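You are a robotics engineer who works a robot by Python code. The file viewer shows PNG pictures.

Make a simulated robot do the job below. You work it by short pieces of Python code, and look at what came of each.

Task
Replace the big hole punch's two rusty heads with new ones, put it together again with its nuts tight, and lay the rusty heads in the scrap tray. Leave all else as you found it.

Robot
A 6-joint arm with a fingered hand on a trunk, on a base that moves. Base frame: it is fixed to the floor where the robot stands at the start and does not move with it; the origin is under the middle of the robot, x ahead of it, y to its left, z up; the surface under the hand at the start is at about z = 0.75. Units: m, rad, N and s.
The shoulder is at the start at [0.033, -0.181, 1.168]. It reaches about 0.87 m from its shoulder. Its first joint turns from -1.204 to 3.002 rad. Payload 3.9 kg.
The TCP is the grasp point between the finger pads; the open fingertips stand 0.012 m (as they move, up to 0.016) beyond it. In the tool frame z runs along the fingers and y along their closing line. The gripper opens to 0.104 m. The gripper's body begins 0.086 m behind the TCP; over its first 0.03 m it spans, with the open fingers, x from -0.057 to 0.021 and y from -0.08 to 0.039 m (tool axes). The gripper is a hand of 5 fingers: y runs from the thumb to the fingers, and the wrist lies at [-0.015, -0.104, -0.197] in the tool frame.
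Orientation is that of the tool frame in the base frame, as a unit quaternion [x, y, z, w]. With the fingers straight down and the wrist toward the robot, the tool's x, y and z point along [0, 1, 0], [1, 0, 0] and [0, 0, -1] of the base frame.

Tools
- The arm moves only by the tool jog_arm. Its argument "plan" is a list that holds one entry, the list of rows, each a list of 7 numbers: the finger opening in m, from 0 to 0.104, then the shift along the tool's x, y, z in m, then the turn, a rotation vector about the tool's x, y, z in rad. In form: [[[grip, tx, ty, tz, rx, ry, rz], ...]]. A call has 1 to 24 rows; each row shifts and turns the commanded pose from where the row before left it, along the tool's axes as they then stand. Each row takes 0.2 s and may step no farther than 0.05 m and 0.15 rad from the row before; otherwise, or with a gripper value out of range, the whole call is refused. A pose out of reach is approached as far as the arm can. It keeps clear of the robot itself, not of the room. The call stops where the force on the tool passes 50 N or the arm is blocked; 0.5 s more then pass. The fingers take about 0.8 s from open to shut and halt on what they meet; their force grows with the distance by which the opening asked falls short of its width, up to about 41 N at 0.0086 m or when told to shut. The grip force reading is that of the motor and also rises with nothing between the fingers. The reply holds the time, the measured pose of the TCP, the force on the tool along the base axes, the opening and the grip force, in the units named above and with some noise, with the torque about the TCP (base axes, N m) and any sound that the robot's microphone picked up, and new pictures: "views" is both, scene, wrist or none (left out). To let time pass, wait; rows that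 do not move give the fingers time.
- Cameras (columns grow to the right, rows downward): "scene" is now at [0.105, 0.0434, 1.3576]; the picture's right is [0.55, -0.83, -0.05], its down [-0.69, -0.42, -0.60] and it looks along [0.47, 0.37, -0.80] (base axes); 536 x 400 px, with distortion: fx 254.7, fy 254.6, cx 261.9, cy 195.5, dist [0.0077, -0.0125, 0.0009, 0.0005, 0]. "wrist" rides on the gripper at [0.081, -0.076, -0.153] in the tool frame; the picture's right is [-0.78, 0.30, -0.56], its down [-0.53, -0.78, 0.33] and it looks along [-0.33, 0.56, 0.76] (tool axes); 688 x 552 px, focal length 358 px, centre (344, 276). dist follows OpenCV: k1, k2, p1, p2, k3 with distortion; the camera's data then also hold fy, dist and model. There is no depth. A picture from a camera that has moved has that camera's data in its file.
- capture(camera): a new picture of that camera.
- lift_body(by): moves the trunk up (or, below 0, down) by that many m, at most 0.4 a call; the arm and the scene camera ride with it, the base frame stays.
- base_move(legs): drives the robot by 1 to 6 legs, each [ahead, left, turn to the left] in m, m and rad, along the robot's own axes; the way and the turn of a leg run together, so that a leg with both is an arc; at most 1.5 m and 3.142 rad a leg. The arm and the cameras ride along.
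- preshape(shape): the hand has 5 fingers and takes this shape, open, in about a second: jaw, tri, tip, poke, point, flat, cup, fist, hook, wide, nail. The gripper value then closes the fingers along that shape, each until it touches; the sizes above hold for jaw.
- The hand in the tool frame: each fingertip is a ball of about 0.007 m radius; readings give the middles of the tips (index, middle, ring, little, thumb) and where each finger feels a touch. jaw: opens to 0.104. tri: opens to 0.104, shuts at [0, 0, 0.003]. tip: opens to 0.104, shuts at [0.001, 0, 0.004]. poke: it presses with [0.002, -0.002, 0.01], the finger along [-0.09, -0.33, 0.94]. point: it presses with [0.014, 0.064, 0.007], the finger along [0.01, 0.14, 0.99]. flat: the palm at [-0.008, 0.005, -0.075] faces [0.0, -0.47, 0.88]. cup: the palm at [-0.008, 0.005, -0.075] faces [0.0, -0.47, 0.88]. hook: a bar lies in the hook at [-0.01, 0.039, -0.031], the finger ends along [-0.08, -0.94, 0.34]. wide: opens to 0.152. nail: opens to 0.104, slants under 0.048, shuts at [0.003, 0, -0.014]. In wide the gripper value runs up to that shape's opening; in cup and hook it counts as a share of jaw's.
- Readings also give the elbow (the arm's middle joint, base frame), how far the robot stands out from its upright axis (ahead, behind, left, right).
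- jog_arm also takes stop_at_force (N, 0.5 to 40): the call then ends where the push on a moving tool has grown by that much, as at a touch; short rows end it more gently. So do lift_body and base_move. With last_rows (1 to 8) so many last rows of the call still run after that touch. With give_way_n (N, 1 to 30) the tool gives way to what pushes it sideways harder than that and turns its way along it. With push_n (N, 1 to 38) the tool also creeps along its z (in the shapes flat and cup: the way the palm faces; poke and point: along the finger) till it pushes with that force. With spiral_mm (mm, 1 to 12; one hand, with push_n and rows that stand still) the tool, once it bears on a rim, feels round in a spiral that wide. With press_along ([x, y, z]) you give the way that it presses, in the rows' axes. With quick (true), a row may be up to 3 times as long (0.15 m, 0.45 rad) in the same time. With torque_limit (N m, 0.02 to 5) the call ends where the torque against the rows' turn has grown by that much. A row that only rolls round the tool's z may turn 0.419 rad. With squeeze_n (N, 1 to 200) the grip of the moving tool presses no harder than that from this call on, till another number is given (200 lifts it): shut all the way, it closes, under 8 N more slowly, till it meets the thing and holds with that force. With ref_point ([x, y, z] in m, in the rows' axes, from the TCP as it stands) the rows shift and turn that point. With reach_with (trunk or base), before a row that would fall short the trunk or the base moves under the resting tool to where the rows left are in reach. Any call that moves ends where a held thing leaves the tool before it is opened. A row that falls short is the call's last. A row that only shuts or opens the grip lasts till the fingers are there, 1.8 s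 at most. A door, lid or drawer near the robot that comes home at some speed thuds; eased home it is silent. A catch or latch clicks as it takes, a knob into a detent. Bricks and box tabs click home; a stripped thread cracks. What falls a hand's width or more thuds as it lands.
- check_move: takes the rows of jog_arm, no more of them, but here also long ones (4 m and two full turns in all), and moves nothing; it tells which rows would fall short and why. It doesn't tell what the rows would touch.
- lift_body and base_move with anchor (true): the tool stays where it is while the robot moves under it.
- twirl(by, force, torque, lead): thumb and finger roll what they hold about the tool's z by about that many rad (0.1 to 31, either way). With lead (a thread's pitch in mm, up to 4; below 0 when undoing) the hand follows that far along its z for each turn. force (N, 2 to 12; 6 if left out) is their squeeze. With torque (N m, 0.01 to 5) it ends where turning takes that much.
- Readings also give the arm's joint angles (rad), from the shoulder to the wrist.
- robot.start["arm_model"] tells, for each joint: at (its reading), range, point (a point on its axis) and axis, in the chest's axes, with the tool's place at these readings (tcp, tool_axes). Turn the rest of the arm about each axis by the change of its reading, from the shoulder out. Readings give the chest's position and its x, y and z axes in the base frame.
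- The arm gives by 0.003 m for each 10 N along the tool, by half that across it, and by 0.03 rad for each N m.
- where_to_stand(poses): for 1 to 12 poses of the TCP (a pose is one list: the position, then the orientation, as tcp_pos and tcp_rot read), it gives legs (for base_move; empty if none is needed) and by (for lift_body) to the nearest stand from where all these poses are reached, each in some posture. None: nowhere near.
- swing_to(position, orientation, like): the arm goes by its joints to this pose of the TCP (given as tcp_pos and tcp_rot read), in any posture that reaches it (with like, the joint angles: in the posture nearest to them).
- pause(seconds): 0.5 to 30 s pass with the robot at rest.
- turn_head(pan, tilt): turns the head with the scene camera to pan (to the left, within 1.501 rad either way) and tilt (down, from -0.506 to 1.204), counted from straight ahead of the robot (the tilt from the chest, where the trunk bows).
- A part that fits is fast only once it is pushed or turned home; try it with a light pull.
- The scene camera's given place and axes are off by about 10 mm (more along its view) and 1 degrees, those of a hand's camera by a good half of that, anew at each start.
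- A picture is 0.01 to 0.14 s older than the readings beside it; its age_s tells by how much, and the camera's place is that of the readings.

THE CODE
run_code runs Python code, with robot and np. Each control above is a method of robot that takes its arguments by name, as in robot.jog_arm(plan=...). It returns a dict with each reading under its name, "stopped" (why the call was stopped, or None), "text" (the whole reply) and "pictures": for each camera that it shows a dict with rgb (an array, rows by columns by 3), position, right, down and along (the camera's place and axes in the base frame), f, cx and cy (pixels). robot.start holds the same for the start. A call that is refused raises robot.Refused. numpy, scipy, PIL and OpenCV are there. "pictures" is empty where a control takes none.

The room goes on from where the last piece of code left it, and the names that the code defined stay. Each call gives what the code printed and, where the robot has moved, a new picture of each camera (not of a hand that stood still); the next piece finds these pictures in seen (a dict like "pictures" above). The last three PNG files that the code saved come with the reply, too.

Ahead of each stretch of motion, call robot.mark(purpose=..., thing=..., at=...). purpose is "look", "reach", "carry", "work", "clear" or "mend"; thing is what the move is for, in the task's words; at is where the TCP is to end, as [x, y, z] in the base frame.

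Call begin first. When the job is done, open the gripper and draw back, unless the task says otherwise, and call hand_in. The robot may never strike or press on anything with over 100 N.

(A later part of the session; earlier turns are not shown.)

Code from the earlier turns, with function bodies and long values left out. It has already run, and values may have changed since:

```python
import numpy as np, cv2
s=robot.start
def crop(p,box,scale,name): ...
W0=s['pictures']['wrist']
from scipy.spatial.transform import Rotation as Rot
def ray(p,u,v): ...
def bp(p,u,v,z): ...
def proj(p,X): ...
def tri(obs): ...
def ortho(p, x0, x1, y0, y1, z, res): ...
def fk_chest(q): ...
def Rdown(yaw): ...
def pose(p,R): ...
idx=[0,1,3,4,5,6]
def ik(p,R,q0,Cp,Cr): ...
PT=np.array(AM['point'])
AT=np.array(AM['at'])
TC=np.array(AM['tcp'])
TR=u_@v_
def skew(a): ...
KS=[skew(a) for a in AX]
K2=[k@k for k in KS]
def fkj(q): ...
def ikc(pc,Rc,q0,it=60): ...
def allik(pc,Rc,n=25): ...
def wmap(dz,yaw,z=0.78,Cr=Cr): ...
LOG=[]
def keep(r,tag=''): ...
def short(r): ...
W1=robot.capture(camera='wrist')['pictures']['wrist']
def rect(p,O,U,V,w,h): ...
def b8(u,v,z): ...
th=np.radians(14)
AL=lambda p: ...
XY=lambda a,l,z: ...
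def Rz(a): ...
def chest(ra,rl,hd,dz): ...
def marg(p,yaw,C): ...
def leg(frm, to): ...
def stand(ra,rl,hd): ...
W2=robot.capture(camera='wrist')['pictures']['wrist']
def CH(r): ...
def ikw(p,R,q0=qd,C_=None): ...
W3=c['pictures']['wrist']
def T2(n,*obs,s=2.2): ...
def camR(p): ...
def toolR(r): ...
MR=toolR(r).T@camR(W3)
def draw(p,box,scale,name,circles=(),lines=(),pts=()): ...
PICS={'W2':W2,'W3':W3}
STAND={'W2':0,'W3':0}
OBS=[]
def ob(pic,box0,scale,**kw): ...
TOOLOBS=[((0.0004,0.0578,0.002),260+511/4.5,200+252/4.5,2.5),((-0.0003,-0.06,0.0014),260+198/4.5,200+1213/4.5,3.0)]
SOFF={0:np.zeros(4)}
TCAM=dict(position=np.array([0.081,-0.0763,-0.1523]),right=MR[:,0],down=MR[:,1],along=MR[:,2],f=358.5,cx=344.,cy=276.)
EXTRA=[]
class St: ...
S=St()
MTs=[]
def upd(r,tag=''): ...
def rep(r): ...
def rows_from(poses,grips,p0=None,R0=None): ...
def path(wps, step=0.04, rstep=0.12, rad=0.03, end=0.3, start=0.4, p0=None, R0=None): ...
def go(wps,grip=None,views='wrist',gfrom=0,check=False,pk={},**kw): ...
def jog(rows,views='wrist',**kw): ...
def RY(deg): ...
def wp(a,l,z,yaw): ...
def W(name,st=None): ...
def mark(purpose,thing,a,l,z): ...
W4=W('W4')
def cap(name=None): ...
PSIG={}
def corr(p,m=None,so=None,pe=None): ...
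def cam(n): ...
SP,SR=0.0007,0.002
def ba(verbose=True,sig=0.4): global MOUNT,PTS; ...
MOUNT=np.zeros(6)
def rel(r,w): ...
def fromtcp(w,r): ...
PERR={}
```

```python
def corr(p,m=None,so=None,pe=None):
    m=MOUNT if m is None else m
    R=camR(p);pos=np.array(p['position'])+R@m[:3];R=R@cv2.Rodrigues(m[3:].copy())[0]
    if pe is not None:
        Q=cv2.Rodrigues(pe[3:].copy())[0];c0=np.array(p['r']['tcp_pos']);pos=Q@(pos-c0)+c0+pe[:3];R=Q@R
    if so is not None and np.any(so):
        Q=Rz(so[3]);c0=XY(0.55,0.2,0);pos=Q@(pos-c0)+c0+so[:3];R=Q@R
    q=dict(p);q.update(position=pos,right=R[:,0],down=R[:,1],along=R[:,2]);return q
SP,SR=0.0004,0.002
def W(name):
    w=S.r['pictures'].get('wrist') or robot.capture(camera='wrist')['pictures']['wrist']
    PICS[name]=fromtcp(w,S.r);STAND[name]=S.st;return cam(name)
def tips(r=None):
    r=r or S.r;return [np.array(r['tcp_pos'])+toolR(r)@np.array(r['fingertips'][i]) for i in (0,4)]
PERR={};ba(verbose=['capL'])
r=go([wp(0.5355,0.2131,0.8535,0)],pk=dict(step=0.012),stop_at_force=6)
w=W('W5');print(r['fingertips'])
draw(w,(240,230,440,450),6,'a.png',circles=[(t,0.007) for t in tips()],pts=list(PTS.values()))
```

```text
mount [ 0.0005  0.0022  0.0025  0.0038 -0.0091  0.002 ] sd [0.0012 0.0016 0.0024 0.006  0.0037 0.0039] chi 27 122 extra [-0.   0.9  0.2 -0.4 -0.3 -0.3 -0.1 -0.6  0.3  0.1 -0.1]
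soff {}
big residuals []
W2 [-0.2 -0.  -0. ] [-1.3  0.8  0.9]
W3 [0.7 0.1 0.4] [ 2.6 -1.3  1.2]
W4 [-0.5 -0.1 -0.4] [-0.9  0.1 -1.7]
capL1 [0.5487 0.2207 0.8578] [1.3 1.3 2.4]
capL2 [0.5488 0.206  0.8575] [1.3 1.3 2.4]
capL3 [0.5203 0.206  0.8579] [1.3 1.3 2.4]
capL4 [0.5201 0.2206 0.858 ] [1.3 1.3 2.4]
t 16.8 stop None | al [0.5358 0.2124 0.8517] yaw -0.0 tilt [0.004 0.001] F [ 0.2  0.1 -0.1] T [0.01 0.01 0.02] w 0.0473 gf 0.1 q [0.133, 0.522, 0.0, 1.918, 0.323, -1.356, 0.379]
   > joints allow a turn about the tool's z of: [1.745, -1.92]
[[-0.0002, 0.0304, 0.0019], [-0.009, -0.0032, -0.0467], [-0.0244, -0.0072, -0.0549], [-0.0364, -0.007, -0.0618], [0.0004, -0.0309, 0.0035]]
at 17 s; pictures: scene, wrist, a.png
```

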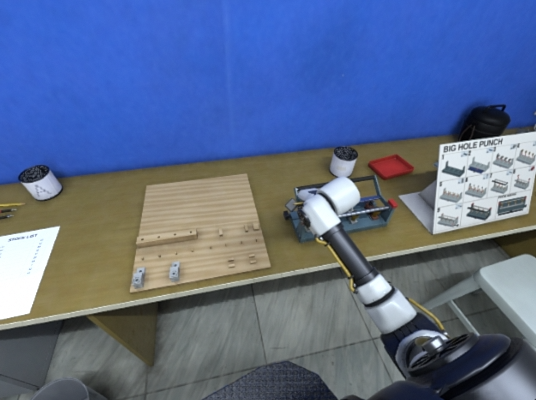

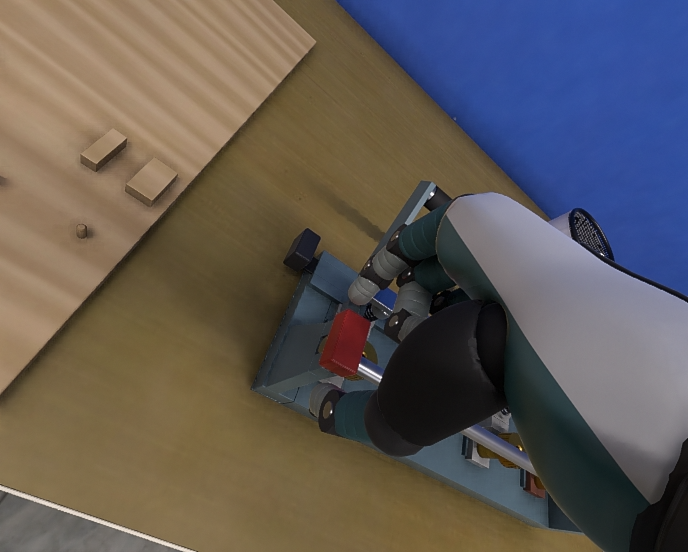

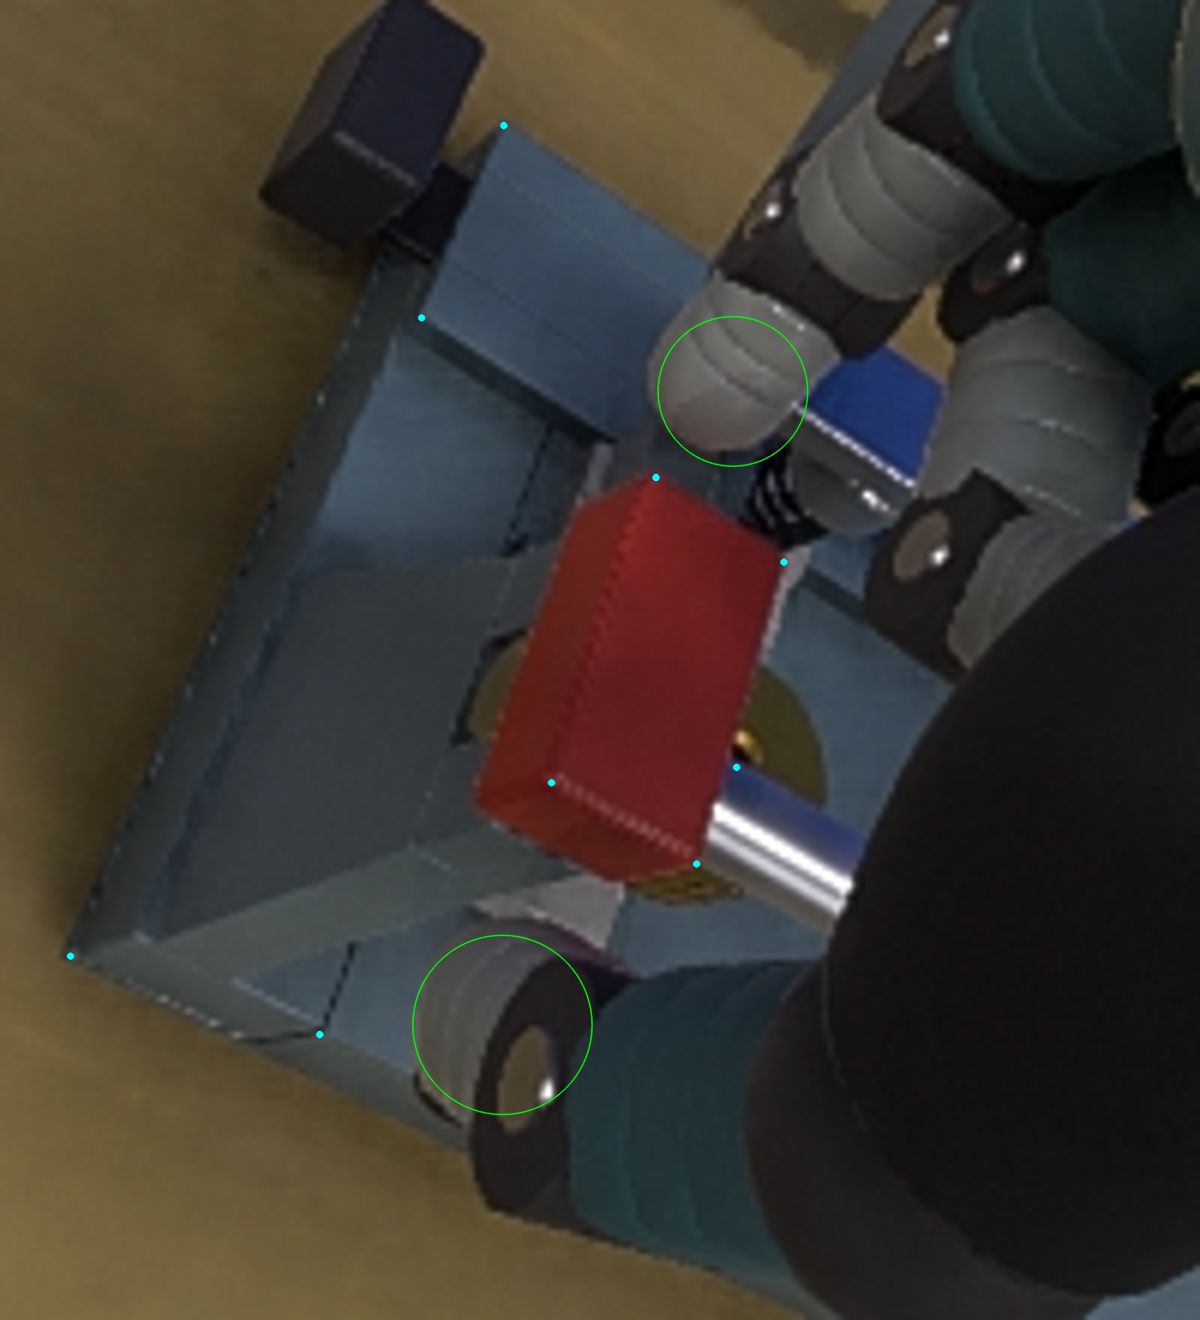

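```python
ob('W5',(240,230),6,capL1=(657,476),capL2=(786,558),capL3=(698,858),capL4=(553,779),baseBL=(505,125),stepL=(420,316),seamFL=(324,1031),baseFLb=(66,957),capLb4=(476,806),capLb3=(620,882))
ob('W4',(200,190),6,capLb4=(571,1094))
ob('W3',(215,200),7,capLb4=(346,1217),capLb3=(478,1282))
def tl(da=0,dl=0,dz=0): return list(S.R.T@XY(da,dl,dz))
r=jog([[0.0]+tl(-0.001,0.0007,0.0014)+[0,0,0],[0,0,0,0,0,0,0]],squeeze_n=25)
print(r['text'])
w=W('W6')
draw(w,(240,230,440,450),6,'a.png',circles=[(t,0.007) for t in tips()],pts=list(PTS.values()))
```

```text
t 17.7 stop None | al [0.5354 0.2112 0.8541] yaw -0.0 tilt [0.004 0.001] F [0.  0.2 0.2] T [ 0.   -0.04 -0.02] w 0.0362 gf 0.0 q [0.133, 0.522, 0.0, 1.925, 0.321, -1.361, 0.38]
   > joints allow a turn about the tool's z of: [1.745, -1.92]
clock: 17.7
tcp_pos: [0.4684, 0.3345, 0.8541]
tcp_rot: [0.616, 0.788, 0.002, 0.001]
force: [0.0, 0.2, 0.2]
ft_torque: [0.01, -0.04, -0.02]
grip_width: 0.0362
grip_force: 0.0
shape: tip
fingertips: [[0.0013, 0.0236, 0.0043], [-0.009, -0.0032, -0.0467], [-0.0244, -0.0072, -0.0549], [-0.0364, -0.007, -0.0618], [-0.0004, -0.0241, 0.0031]]
joint angles: [0.133, 0.522, 0.0, 1.925, 0.321, -1.361, 0.38]
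elbow: [0.0951, 0.1848, 0.9465]
joints allow a turn about the tool's z of: [1.745, -1.92]
trunk travel left (down, up): [-0.333, 0.124]
robot x, y, heading: [-0.1269, 0.4655, 0.456]
stands out: [0.527, 0.308, 0.296, 0.445]
chest position: [-0.1416, 0.4522, 1.2298]
chest axes: [[0.8961, 0.4418, -0.0422], [-0.4421, 0.897, 0.0031], [0.0392, 0.0158, 0.9991]]
head pan, tilt: [-0.449, 0.75]
at 18 s; pictures: scene, wrist, a.png
```

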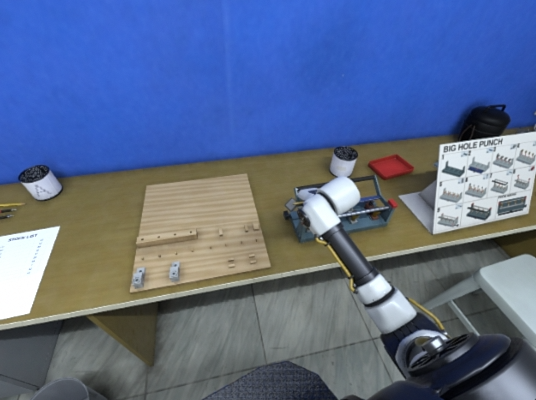

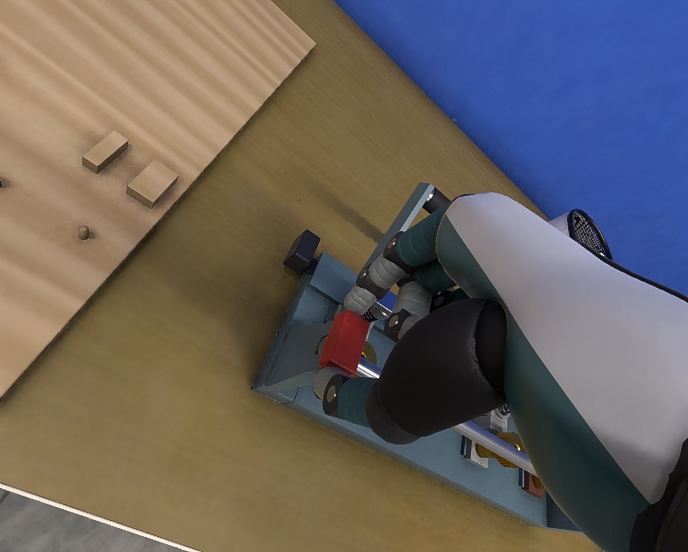

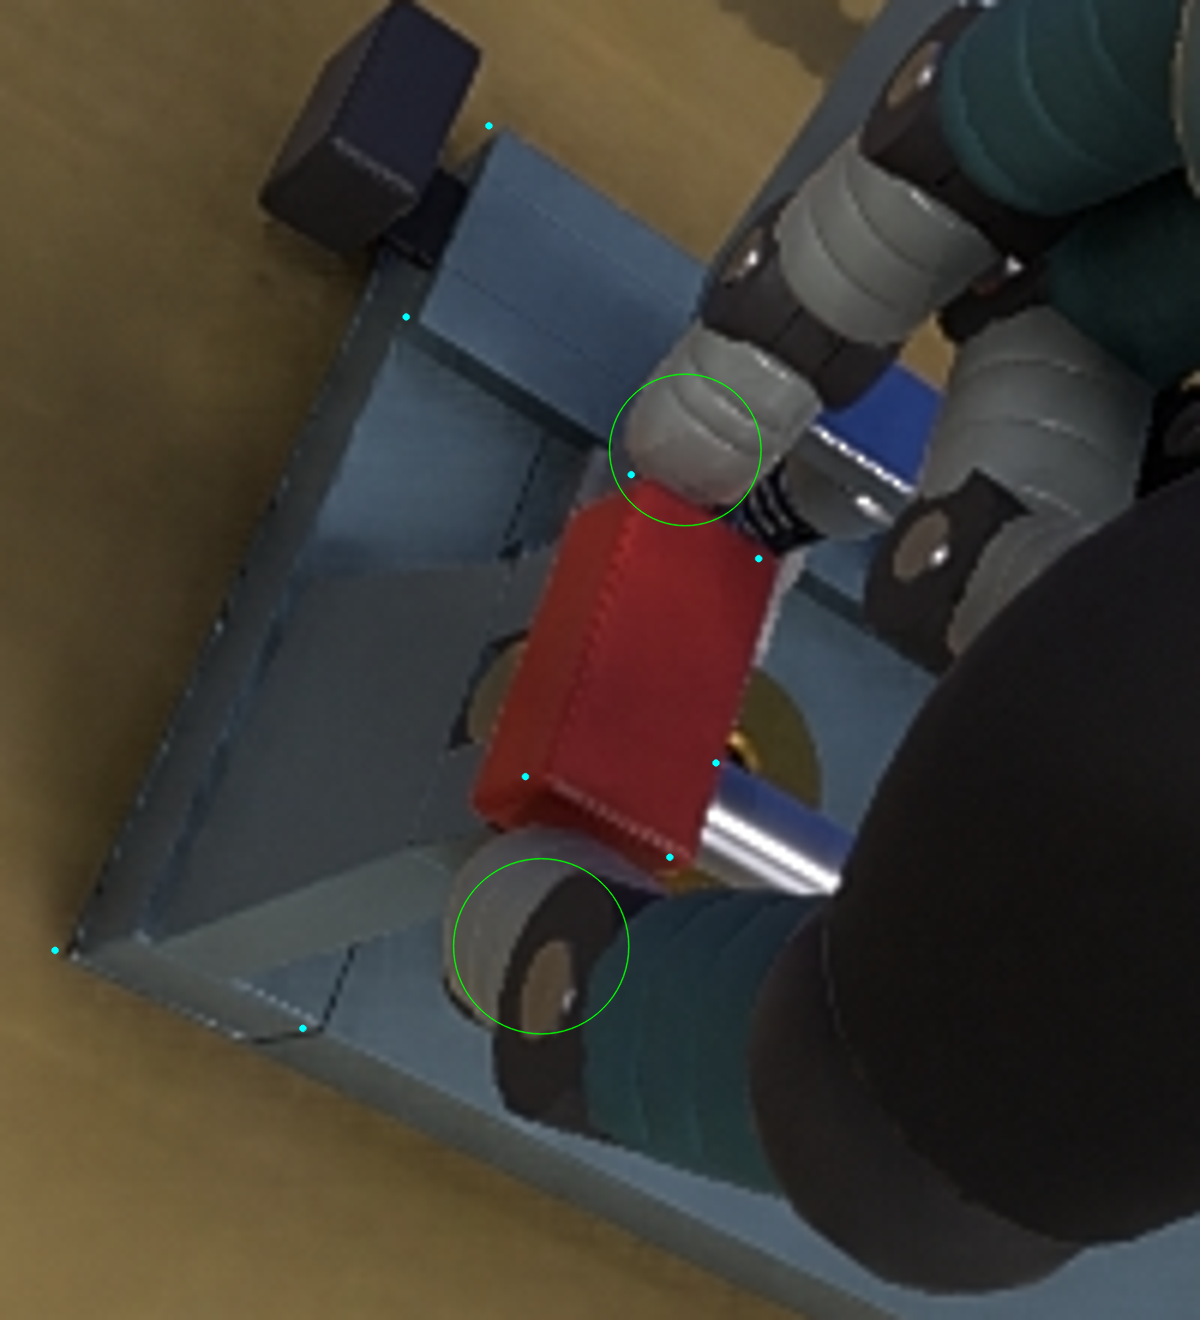

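```python
r=jog([[0,0,0,0,0,0,0],[0,0,0,0,0,0,0]])
print(r['fingertips'])
w=W('W7')
def srcs(n):
    p=PICS[n];r_=p['r'];g=p['given'];Rg=camR(g)@MR.T;pg=g['position']-Rg@TCAM['position']
    c=CH(r_);pf,Rf,_,_=fkj(np.array(r_['joint angles']));pf=c[0]+c[1]@pf;Rf=c[1]@Rf
    rv=lambda R:np.round(AL(Rot.from_matrix(R@RY(0).T).as_rotvec())*1000,1)
    print(n,'tcp',AL(np.array(r_['tcp_pos'])),rv(toolR(r_)),'cam',AL(pg),rv(Rg),'fk',AL(pf),rv(Rf))
for n in ('W3','W4','W5','W6','W7'): srcs(n)
draw(w,(240,230,440,450),5,'a.png',circles=[(t,0.007) for t in tips()],pts=list(PTS.values()))
```

```text
t 19.0 stop None | al [0.5353 0.2114 0.8538] yaw -0.0 tilt [0.004 0.001] F [ 0.1 -0.9 -0.2] T [-0.04  0.01  0.01] w 0.0233 gf 25.7 q [0.133, 0.522, 0.0, 1.925, 0.321, -1.361, 0.379]
   > mean force: [0.29, -0.27, 0.01]
   > touch: [[0.0003, 0.0138, 0.0029], -, -, -, [-0.0002, -0.0157, 0.003]]
   > joints allow a turn about the tool's z of: [1.745, -1.92]
[[0.0003, 0.0179, 0.0025], [-0.0089, -0.0038, -0.0524], [-0.0237, -0.0072, -0.0592], [-0.0347, -0.0086, -0.0661], [-0.0002, -0.0202, 0.0034]]
W3 tcp [0.5302 0.2109 0.9249] [-0.9  4.4  1. ] cam [0.5306 0.211  0.925 ] [-0.9  4.4  1. ] fk [0.5293 0.2123 0.9284] [-3.6 -0.3  1.5]
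W4 tcp [0.5363 0.2127 0.8789] [ 2.5 -3.2 -9. ] cam [0.5343 0.2105 0.8777] [ -0.9  -1.3 -10.9] fk [0.5344 0.2132 0.8818] [ -2.7  -7.8 -12.1]
W5 tcp [0.5358 0.2124 0.8517] [ 0.9 -4.4 -0.5] cam [0.5348 0.2106 0.8524] [-1.2  0.  -2.5] fk [0.5336 0.2136 0.8555] [ 0.2 -4.7 -3.3]
W6 tcp [0.5354 0.2112 0.8541] [ 0.9 -4.4 -0.5] cam [0.5348 0.2126 0.8549] [ 0.1 -2.8 -1.4] fk [0.5332 0.2144 0.8576] [-1.4 -6.8 -2.5]
W7 tcp [0.5353 0.2114 0.8538] [ 0.9 -4.4 -0.5] cam [0.5347 0.2126 0.8547] [-0.2 -2.4 -1.5] fk [0.5332 0.2143 0.8575] [-2.  -6.7 -1.7]
at 19 s; pictures: scene, wrist, a.png
```

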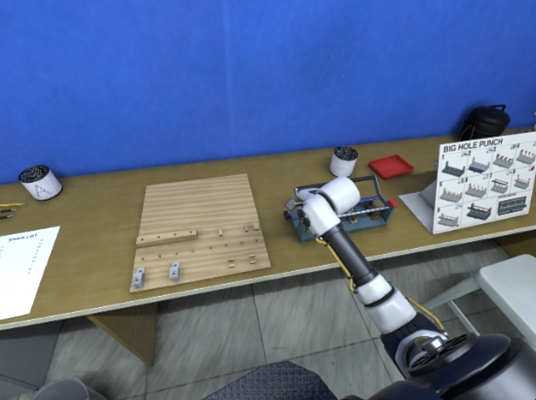

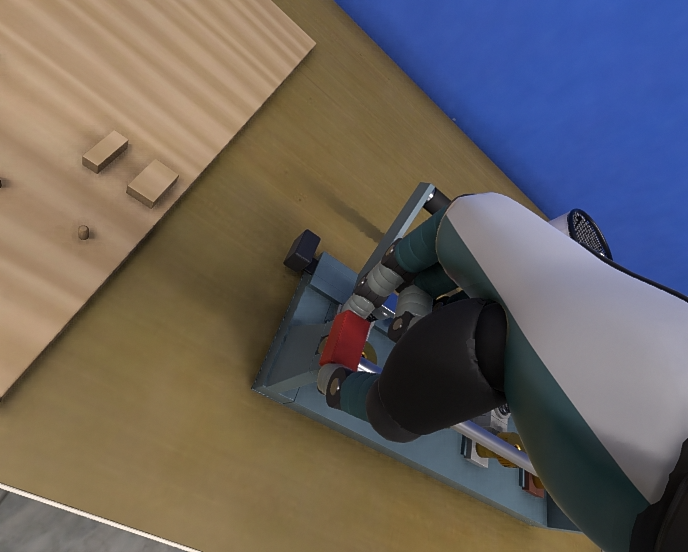

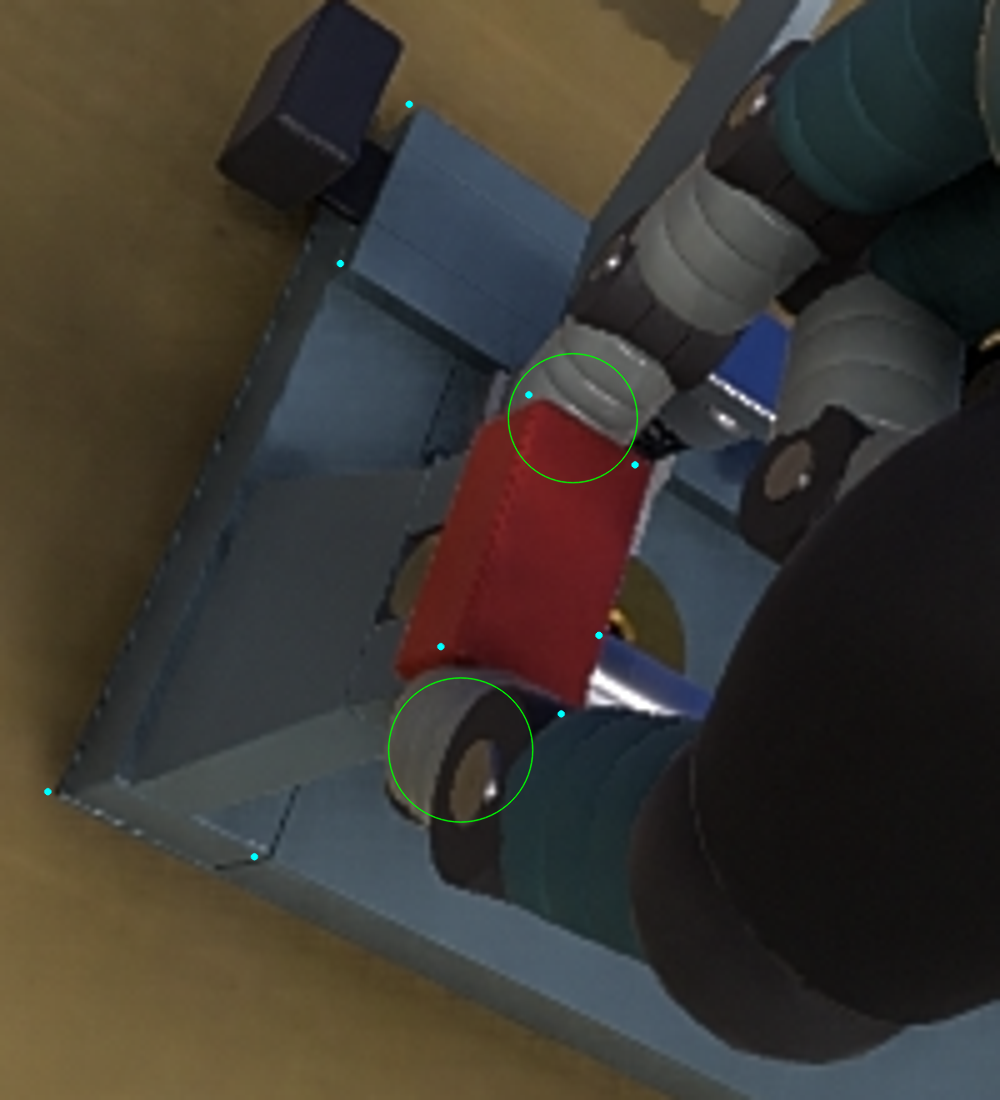

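```python
KP=np.zeros(6*7+6)  # twist error before each joint + tool, + nominal camera mount
def fkp(r,kp=None):
    kp=KP if kp is None else kp
    q=r['joint angles'];R=np.eye(3);t=np.zeros(3)
    for j,i in enumerate(idx):
        e=kp[6*j:6*j+6];Re=cv2.Rodrigues(e[3:].copy())[0]
        t=R@(PT[i]+e[:3]-Re@PT[i])+t;R=R@Re
        d=q[i]-AT[i];Ri=np.eye(3)+np.sin(d)*KS[i]+(1-np.cos(d))*K2[i]
        t=R@(PT[i]-Ri@PT[i])+t;R=R@Ri
    e=kp[36:42];p=R@(TC+e[:3])+t;R=R@cv2.Rodrigues(e[3:].copy())[0]@TR
    c=CH(r);return c[0]+c[1]@p,c[1]@R
rvec=lambda R:cv2.Rodrigues(R)[0].ravel()
def kres(r,kp):
    p,R=fkp(r,kp);out=[(p-r['tcp_pos'])/0.0008,rvec(R@toolR(r).T)/0.002]
    w=r['pictures'].get('wrist') if r.get('pictures') else None
    if w is not None:
        Rg=camR(w)@(cv2.Rodrigues(kp[45:48].copy())[0]@MR).T;pg=w['position']-Rg@(TCAM['position']+kp[42:45])
        out+=[(p-pg)/0.0008,rvec(R@Rg.T)/0.002]
    return np.concatenate(out)
KJ={};
def kcal():
    global KP
    H=np.diag(np.tile([1/0.003**2]*3+[1/0.005**2]*3,8));g=np.zeros(48);last=None;z=np.zeros(48)
    for r_ in [s]+[x for _,x in LOG]:
        if 'joint angles' not in r_: continue
        q=np.array(r_['joint angles'])
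        if last is not None and np.abs(q-last).max()<0.0025: continue
        last=q
        if id(r_) not in KJ:
            r0=kres(r_,z);KJ[id(r_)]=(r0,np.stack([(kres(r_,z+1e-5*np.eye(48)[k])-r0)/1e-5 for k in range(48)],1))
        r0,J=KJ[id(r_)];H+=J.T@J;g+=J.T@r0
    KP=-np.linalg.solve(H,g)
    e=np.concatenate([r0+J@KP for r0,J in KJ.values()]);return len(KJ),round(float(e.std()),2)
def mkpic(w,r):
    p,R=fkp(r);q=dict(w);Rc=R@MR
    q.update(position=p+R@TCAM['position'],right=Rc[:,0],down=Rc[:,1],along=Rc[:,2],given=w,r=r);return q
def refresh():
    print('kcal',kcal())
    for n,p in list(PICS.items()): PICS[n]=mkpic(p['given'],p['r'])
    S.p,S.R=fkp(S.r)
def W(name):
    w=S.r['pictures'].get('wrist') or robot.capture(camera='wrist')['pictures']['wrist']
    PICS[name]=mkpic(w,S.r);STAND[name]=S.st;return cam(name)
def upd(r,tag=''):
    keep(r,tag);S.r=r;S.p,S.R=fkp(r);return r
def tips(r=None):
    r=r or S.r;p,R=fkp(r);return [p+R@np.array(r['fingertips'][i]) for i in (0,4)]
def rep(r):
    p,R=fkp(r);yaw=np.degrees(np.arctan2(R[1,1],R[0,1])-th);F=np.array(r['force']);Tq=np.array(r['ft_torque'])
    print('t',r['clock'],'stop',r['stopped'],'| al',AL(p),'d',np.round(AL(r['tcp_pos']-p)*1000,1),'yaw %.1f'%yaw,'tilt',np.round(AL(R[:,2])[:2],3),'F',np.round(AL(F),1),'T',np.round(AL(Tq),2),'w',r['grip_width'],'gf',r['grip_force'],'q',r['joint angles'])
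    known={'clock','tcp_pos','tcp_rot','force','ft_torque','grip_width','grip_force','shape','fingertips','joint angles','elbow','trunk travel left (down, up)','robot x, y, heading','stands out','chest position','chest axes','head pan, tilt',"joints allow a turn about the tool's z of"}
    for l in r['text'].split('\n'):
        if l.split(':')[0] not in known: print('   >',l)
ob('W6',(240,230),6,capL1=(648,480),capL2=(777,560),capL3=(690,862),capL4=(546,781),baseBL=(501,130),stepL=(418,320),seamFL=(323,1032),baseFLb=(68,957),capLb4=(470,806))
SP,SR=0.0003,0.001
refresh();PERR={};ba(verbose=['cap','nut','speck']);rep(S.r)
```

```text
kcal (8, 0.76)
mount [ 0.0004  0.0024  0.0026  0.0023 -0.0078  0.0017] sd [0.0011 0.0015 0.0024 0.005  0.003  0.0032] chi 45 166 extra [-0.2  0.5  0.1 -0.9 -0.5 -0.3 -0.3 -0.6  0.3  0.  -0. ]
soff {}
big residuals []
W2 [ 0.1 -0.2 -0.2] [-1.4  0.3 -0.1]
W3 [0.1 0.3 0. ] [ 1.  -0.1  0.2]
W4 [-0.3  0.4 -0. ] [0.5 0.4 0.3]
W5 [ 0.1 -0.2  0.1] [-0.4 -0.8 -0. ]
W6 [-0.  -0.4  0.1] [ 0.3 -0.1 -0.2]
capL1 [0.5482 0.2196 0.8581] [1.3 1.2 2.3]
capL2 [0.5483 0.2051 0.858 ] [1.3 1.2 2.3]
capL3 [0.5199 0.205  0.8583] [1.3 1.3 2.3]
capL4 [0.5196 0.2196 0.8584] [1.3 1.3 2.3]
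nut1 [0.5485 0.18   0.8187] [1.4 1.3 2.3]
speckA [0.6861 0.2524 0.7523] [1.5 1.3 2.8]
speckW [1.0118 0.1046 0.7533] [4.1 2.5 3.5]
nut3 [0.5497 0.0219 0.8189] [1.9 1.6 2.4]
speckB [0.8141 0.2949 0.7522] [2.3 1.7 2.9]
capLb4 [0.5199 0.219  0.8452] [1.5 1.4 3. ]
capLb3 [0.5197 0.2047 0.8466] [1.6 1.5 3. ]
t 19.0 stop None | al [0.535  0.2126 0.8541] d [ 0.3 -1.3 -0.3] yaw -0.0 tilt [0.003 0.   ] F [ 0.1 -0.9 -0.2] T [-0.04  0.01  0.01] w 0.0233 gf 25.7 q [0.133, 0.522, 0.0, 1.925, 0.321, -1.361, 0.379]
   > mean force: [0.29, -0.27, 0.01]
   > touch: [[0.0003, 0.0138, 0.0029], -, -, -, [-0.0002, -0.0157, 0.003]]
at 19 s; pictures: none, as the robot has not moved
```

```python
G={}
G['capL']=(S.p.copy(),S.R.copy())
mark('work','left red cap',0.535,0.2126,0.872)
d=tl(0,0,1)
r=jog([[0]+[x*k for x in d]+[0,0,0] for k in (0.002,0.002,0.002,0.003,0.004,0.005)],stop_at_force=22)
w=W('W8')
draw(w,(220,230,440,450),5.5,'a.png',pts=list(PTS.values()))
```

```text
t 20.6 stop None | al [0.5346 0.2129 0.8721] d [-0.3  0.2 -0.3] yaw -0.0 tilt [0.004 0.   ] F [-0.1 -0.4 -0.4] T [-0.   -0.01  0.01] w 0.0227 gf 24.9 q [0.15, 0.545, 0.0, 1.96, 0.342, -1.408, 0.396]
   > touch: [[0.0, 0.014, 0.003], -, -, -, [0.0, -0.0163, 0.0033]]
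   > heard: pop
at 21 s; pictures: scene, wrist, a.png
```

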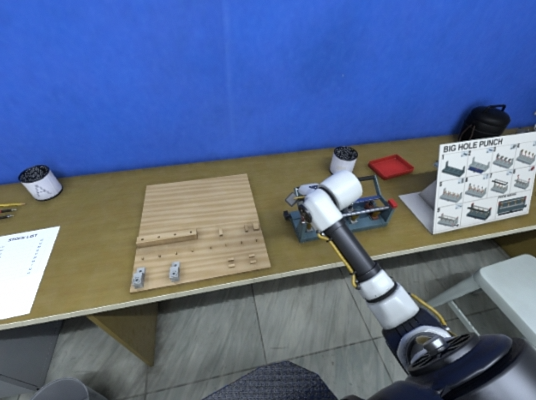

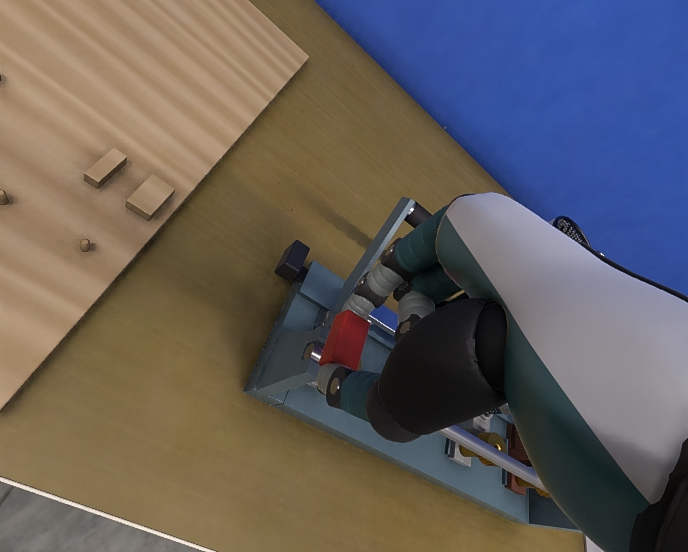

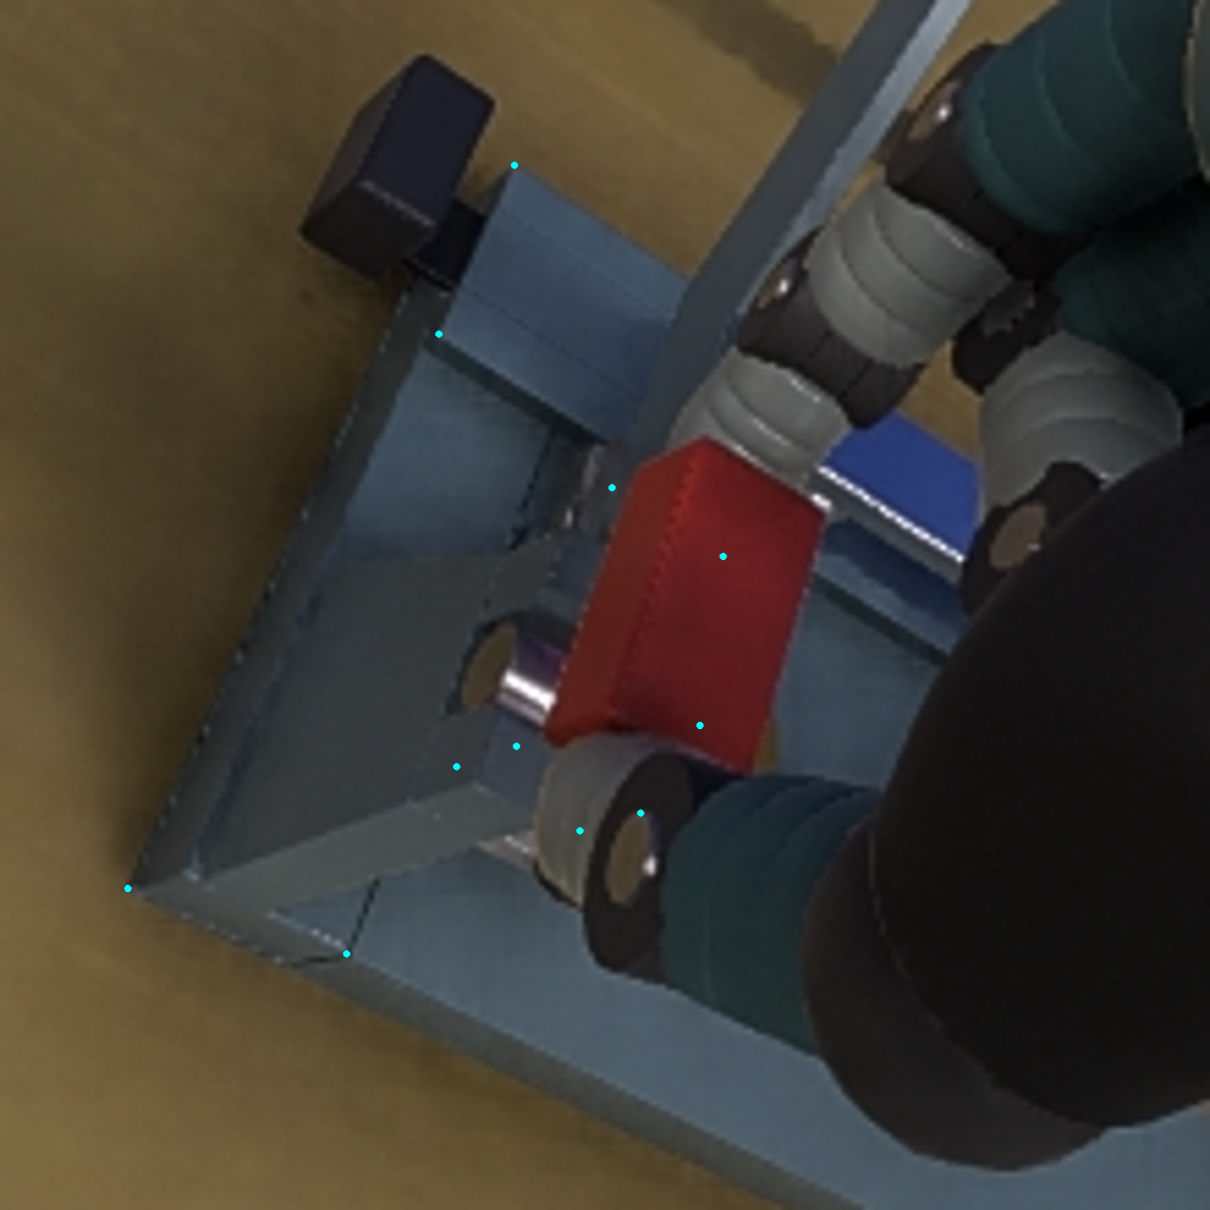

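```python
C=CH(S.r)
for z in (0.82,0.77): print(ikw(XY(0.492,0.447,z),RY(0)),ikw(XY(0.490,0.384,z),RY(0)))
wps=[wp(0.532,0.225,0.895,0),wp(0.50,0.37,0.87,0),wp(0.492,0.447,0.815,0)]
go(wps,check=True)
go(wps[:2]+[wp(0.492,0.447,0.77,0)],check=True)
```

```text
(array([ 0.1863, -0.3909,  0.    ,  1.8077, -0.488 , -1.2928,  0.1144]), np.float64(1.970876827902844e-05)) (array([ 0.1475, -0.1912,  0.    ,  1.912 , -0.2974, -1.372 ,  0.1321]), np.float64(9.135650240819671e-07))
(array([ 0.142 , -0.3478,  0.    ,  1.6939, -0.4659, -1.1513,  0.1825]), np.float64(1.1658136637227912e-05)) (array([ 0.099 , -0.1685,  0.    ,  1.7954, -0.2861, -1.2141,  0.1792]), np.float64(6.025477718237066e-07))
9 would fall short: row 6, 7, 8, 9 (row 6: the arm would meet the robot's body; short by 0.021 m and 0.0 rad; no clear posture reaches the last pose from here; it does with the base 0.0 m ahead and 0.1 to the left; it does with the tool turned by [-0.122, 0.506, 0.0] rad about the base axes; with reach_with the robot looks for a place from which the rows are in reach)
fingertips at the last pose, as now bent (base frame): [[0.387, 0.557, 0.812], [0.369, 0.544, 0.874], [0.372, 0.528, 0.881], [0.373, 0.516, 0.885], [0.349, 0.548, 0.812]]
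10 would fall short: row 6, 7, 8, 9, 10 (row 6: the arm would meet the robot's body; short by 0.012 m and 0.0 rad; no clear posture reaches the last pose from here; it does with the base 0.0 m ahead and 0.1 to the left; it does with the tool turned by [-0.122, 0.506, 0.0] rad about the base axes; with reach_with the robot looks for a place from which the rows are in reach)
fingertips at the last pose, as now bent (base frame): [[0.387, 0.557, 0.767], [0.369, 0.544, 0.829], [0.372, 0.528, 0.836], [0.373, 0.516, 0.84], [0.349, 0.548, 0.767]]
at 21 s; pictures: scene, wrist
```

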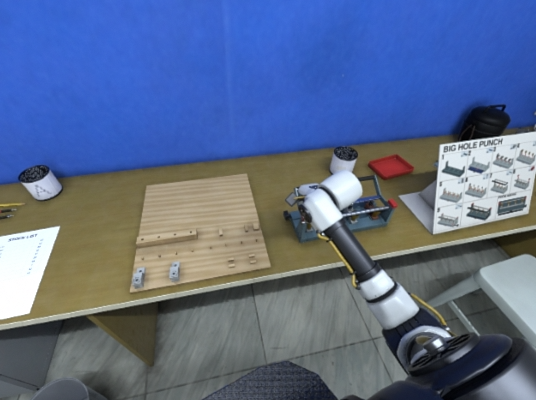

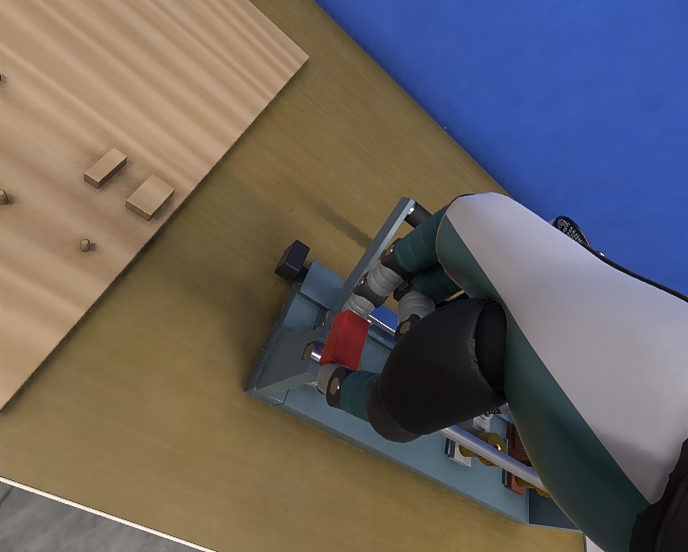

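```python
import re
def chk(poses):
    rows=rows_from(poses,[S.grip]*len(poses));c=robot.check_move(plan=[rows]);return c
c=chk([wp(0.5,0.3,0.85,0),wp(0.5,0.5,0.85,0)]);print({k:v for k,v in c.items() if k!='text'})
def firstbad(c):
    m=re.search(r'would fall short: row (\d+)',c['text']);return int(m.group(1)) if m else None
def limit(a,z,yaw,l0,dl):
    ls=l0+dl*np.arange(23)
    c=chk([wp(0.55,0.22,0.88,yaw)]+[wp(a,l,z,yaw) for l in ls]);b=firstbad(c)
    if b is None: return ls[-1],''
    why=re.search(r'\(row \d+: ([^;]*);',c['text'])
    return (ls[b-3] if b>2 else np.nan),why.group(1) if why else ''
for a,z,yaw in ((0.49,0.77,0),(0.49,0.82,0),(0.553,0.78,0),(0.553,0.83,0),(0.553,0.78,30),(0.553,0.83,30),(0.553,0.78,60),(0.61,0.81,30),(0.61,0.81,60),(0.61,0.87,60),(0.61,0.81,90),(0.70,0.77,0),(0.70,0.88,0)):
    l,why=limit(a,z,yaw,0.3,0.015);q,e=ikw(XY(a,l,z),RY(yaw)) if l==l else (0,0)
    print(a,z,yaw,round(l,3),why,q)
for a,z,yaw in ((0.535,0.854,0),(0.535,0.9,0),(0.585,0.83,0),(0.585,0.9,0),(0.55,0.81,0),(0.57,0.79,0),(0.57,0.79,90),(0.57,0.79,-90),(0.57,0.79,-30)):
    l,why=limit(a,z,yaw,0.15,-0.015);q,e=ikw(XY(a,l,z),RY(yaw)) if l==l else (0,0)
    print(a,z,yaw,round(l,3),why,q)
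```

```text
{'stopped': None, 'would fall short': "row 2 (row 2: the arm would meet the robot's body; short by 0.149 m and 0.0 rad; another posture of the arm reaches the last pose; with reach_with the robot looks for a place from which the rows are in reach)", 'fingertips at the last pose, as now bent (base frame)': [[0.383, 0.611, 0.847], [0.364, 0.597, 0.909], [0.367, 0.581, 0.916], [0.368, 0.569, 0.92], [0.345, 0.601, 0.847]], 'pictures': {}}
0.49 0.77 0 0.345 the arm would meet the robot's body [ 0.0717 -0.0389  0.      1.8366 -0.1687 -1.2341  0.2056]
0.49 0.82 0 0.345 the arm would meet the robot's body [ 0.119  -0.0445  0.      1.9561 -0.1674 -1.3986  0.1769]
0.553 0.78 0 0.405 the arm would meet the robot's body [ 0.2962 -0.1566  0.      1.5727 -0.2931 -1.1966  0.2216]
0.553 0.83 0 0.39 the arm would meet the robot's body [ 0.3304 -0.1301  0.      1.7047 -0.2553 -1.3581  0.1815]
0.553 0.78 30 0.465 the arm would meet the robot's body [ 0.3599 -0.1653  0.      1.5463  0.029  -1.2483 -0.3087]
0.553 0.83 30 0.465 the arm would meet the robot's body [ 0.3998 -0.1818  0.      1.6556  0.0099 -1.3968 -0.2991]
0.553 0.78 60 0.54 the arm would meet the robot's body [ 0.5174 -0.2053  0.      1.3455  0.2632 -1.36   -0.7761]
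0.61 0.81 30 0.525 the arm would meet the robot's body [ 0.5951 -0.2384  0.      1.2525 -0.0566 -1.186  -0.2451]
0.61 0.81 60 0.63  [ 0.8451 -0.2984  0.      0.8422  0.1961 -1.1535 -0.7032]
0.61 0.87 60 0.63  [ 0.8567 -0.3205  0.      1.0102  0.1639 -1.3267 -0.6527]
0.61 0.81 90 0.6 the arm is stretched [ 1.2627 -0.1724  0.      0.1057  0.5916 -1.1427 -1.3965]
0.7 0.77 0 0.525 joint 3 at its end (1 is at the shoulder) [ 1.1872 -0.2026  0.      0.0349 -0.6529 -0.4966  0.8674]
0.7 0.88 0 0.615 joint 3 at its end (1 is at the shoulder) [ 1.2965 -0.3476  0.      0.0349 -0.5852 -0.7919  0.8263]
0.535 0.854 0 -0.165 the arm is stretched [ 0.6963  1.0306  0.      0.5245  1.1754 -1.0179 -0.7565]
0.535 0.9 0 0.06 the arm can't take that pose from this posture [-0.2273  1.3338  0.      1.7987  0.915  -0.798   0.6207]
0.585 0.83 0 -0.12 the arm is stretched [ 0.9467  0.8745  0.      0.3043  0.9576 -0.9465 -0.8111]
0.585 0.9 0 -0.135 the arm is stretched [ 0.9203  0.9557  0.      0.5028  0.9331 -1.0912 -0.6714]
0.55 0.81 0 -0.135 the arm is stretched [ 0.7064  0.9405  0.      0.4766  1.1302 -0.9321 -0.7663]
0.57 0.79 0 -0.105 the arm is stretched [ 0.7114  0.8706  0.      0.4907  1.0609 -0.8866 -0.7121]
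0.57 0.79 90 0.15 the arm is stretched [ 0.9636  0.5616  0.      0.4531  0.9471 -1.6539 -1.869 ]
0.57 0.79 -90 -0.105 the arm is stretched [ 1.0055  0.5985  0.      0.0833 -0.3443 -0.9742  1.4636]
0.57 0.79 -30 -0.15 the arm is stretched [ 0.7903  0.8167  0.      0.3565  0.6203 -0.6924 -0.0636]
at 21 s; pictures: scene, wrist
```

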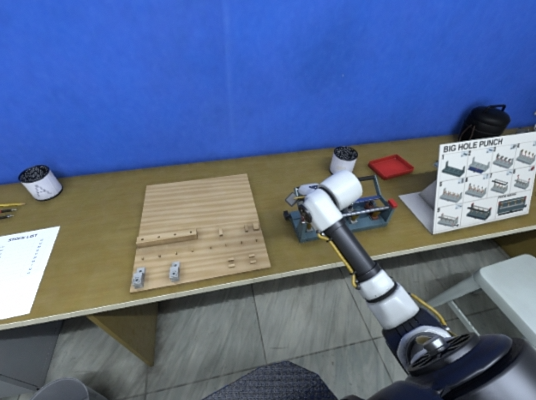

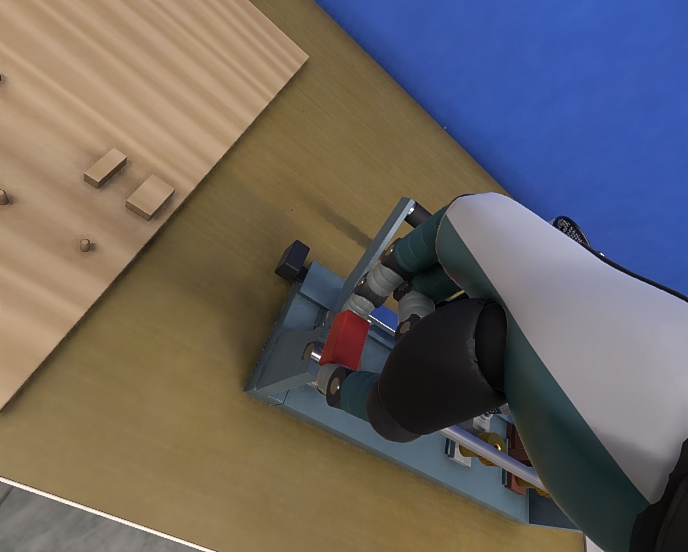

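```python
mark('carry','left red cap',0.53,0.303,0.762)
r=go([wp(0.533,0.235,0.885,0),wp(0.53,0.303,0.86,0),wp(0.53,0.303,0.777,0)])
w9=W('W9')
r=go([wp(0.53,0.303,0.757,0)],pk=dict(step=0.003,start=1,end=1),stop_at_force=3)
w=W('W10');print(r['fingertips'])
draw(w9,(0,0,480,480),3,'a.png',pts=list(PTS.values()))
draw(w,(270,260,410,420),6,'b.png')
```

```text
t 22.4 stop None | al [0.5312 0.3052 0.7777] d [-0.7 -2.8  0.9] yaw -0.0 tilt [-0.007 -0.003] F [-0.2  0.1  0.8] T [-0.01  0.   -0.01] w 0.0226 gf 24.5 q [0.161, 0.12, 0.0, 1.756, -0.028, -1.251, 0.239]
   > touch: [[-0.0004, 0.0143, 0.0034], -, -, -, [0.0003, -0.0157, 0.0029]]
t 24.3 stop stopped in row 7: the force on the tool changed by as much as was asked; the commanded pose now lies on the row's line, as far along as the tool got | al [0.5305 0.3036 0.7632] d [-1.3 -2.4  0.4] yaw -0.0 tilt [ 0.001 -0.003] F [-0.   1.   1.4] T [-0.   -0.02  0.  ] w 0.0226 gf 25.5 q [0.145, 0.119, 0.0, 1.724, -0.033, -1.196, 0.243]
   > touch: [[0.0014, 0.0143, 0.0034], -, -, -, [0.0008, -0.0156, 0.0026]]
   > stopped in row 7: the force on the tool changed by as much as was asked; the commanded pose now lies on the row's line, as far along as the tool got
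[[0.0003, 0.0179, 0.0025], [-0.0086, -0.003, -0.0592], [-0.0252, -0.0045, -0.0657], [-0.0376, -0.0062, -0.0698], [0.0008, -0.0208, 0.0039]]
at 24 s; pictures: scene, wrist, a.png, b.png
```

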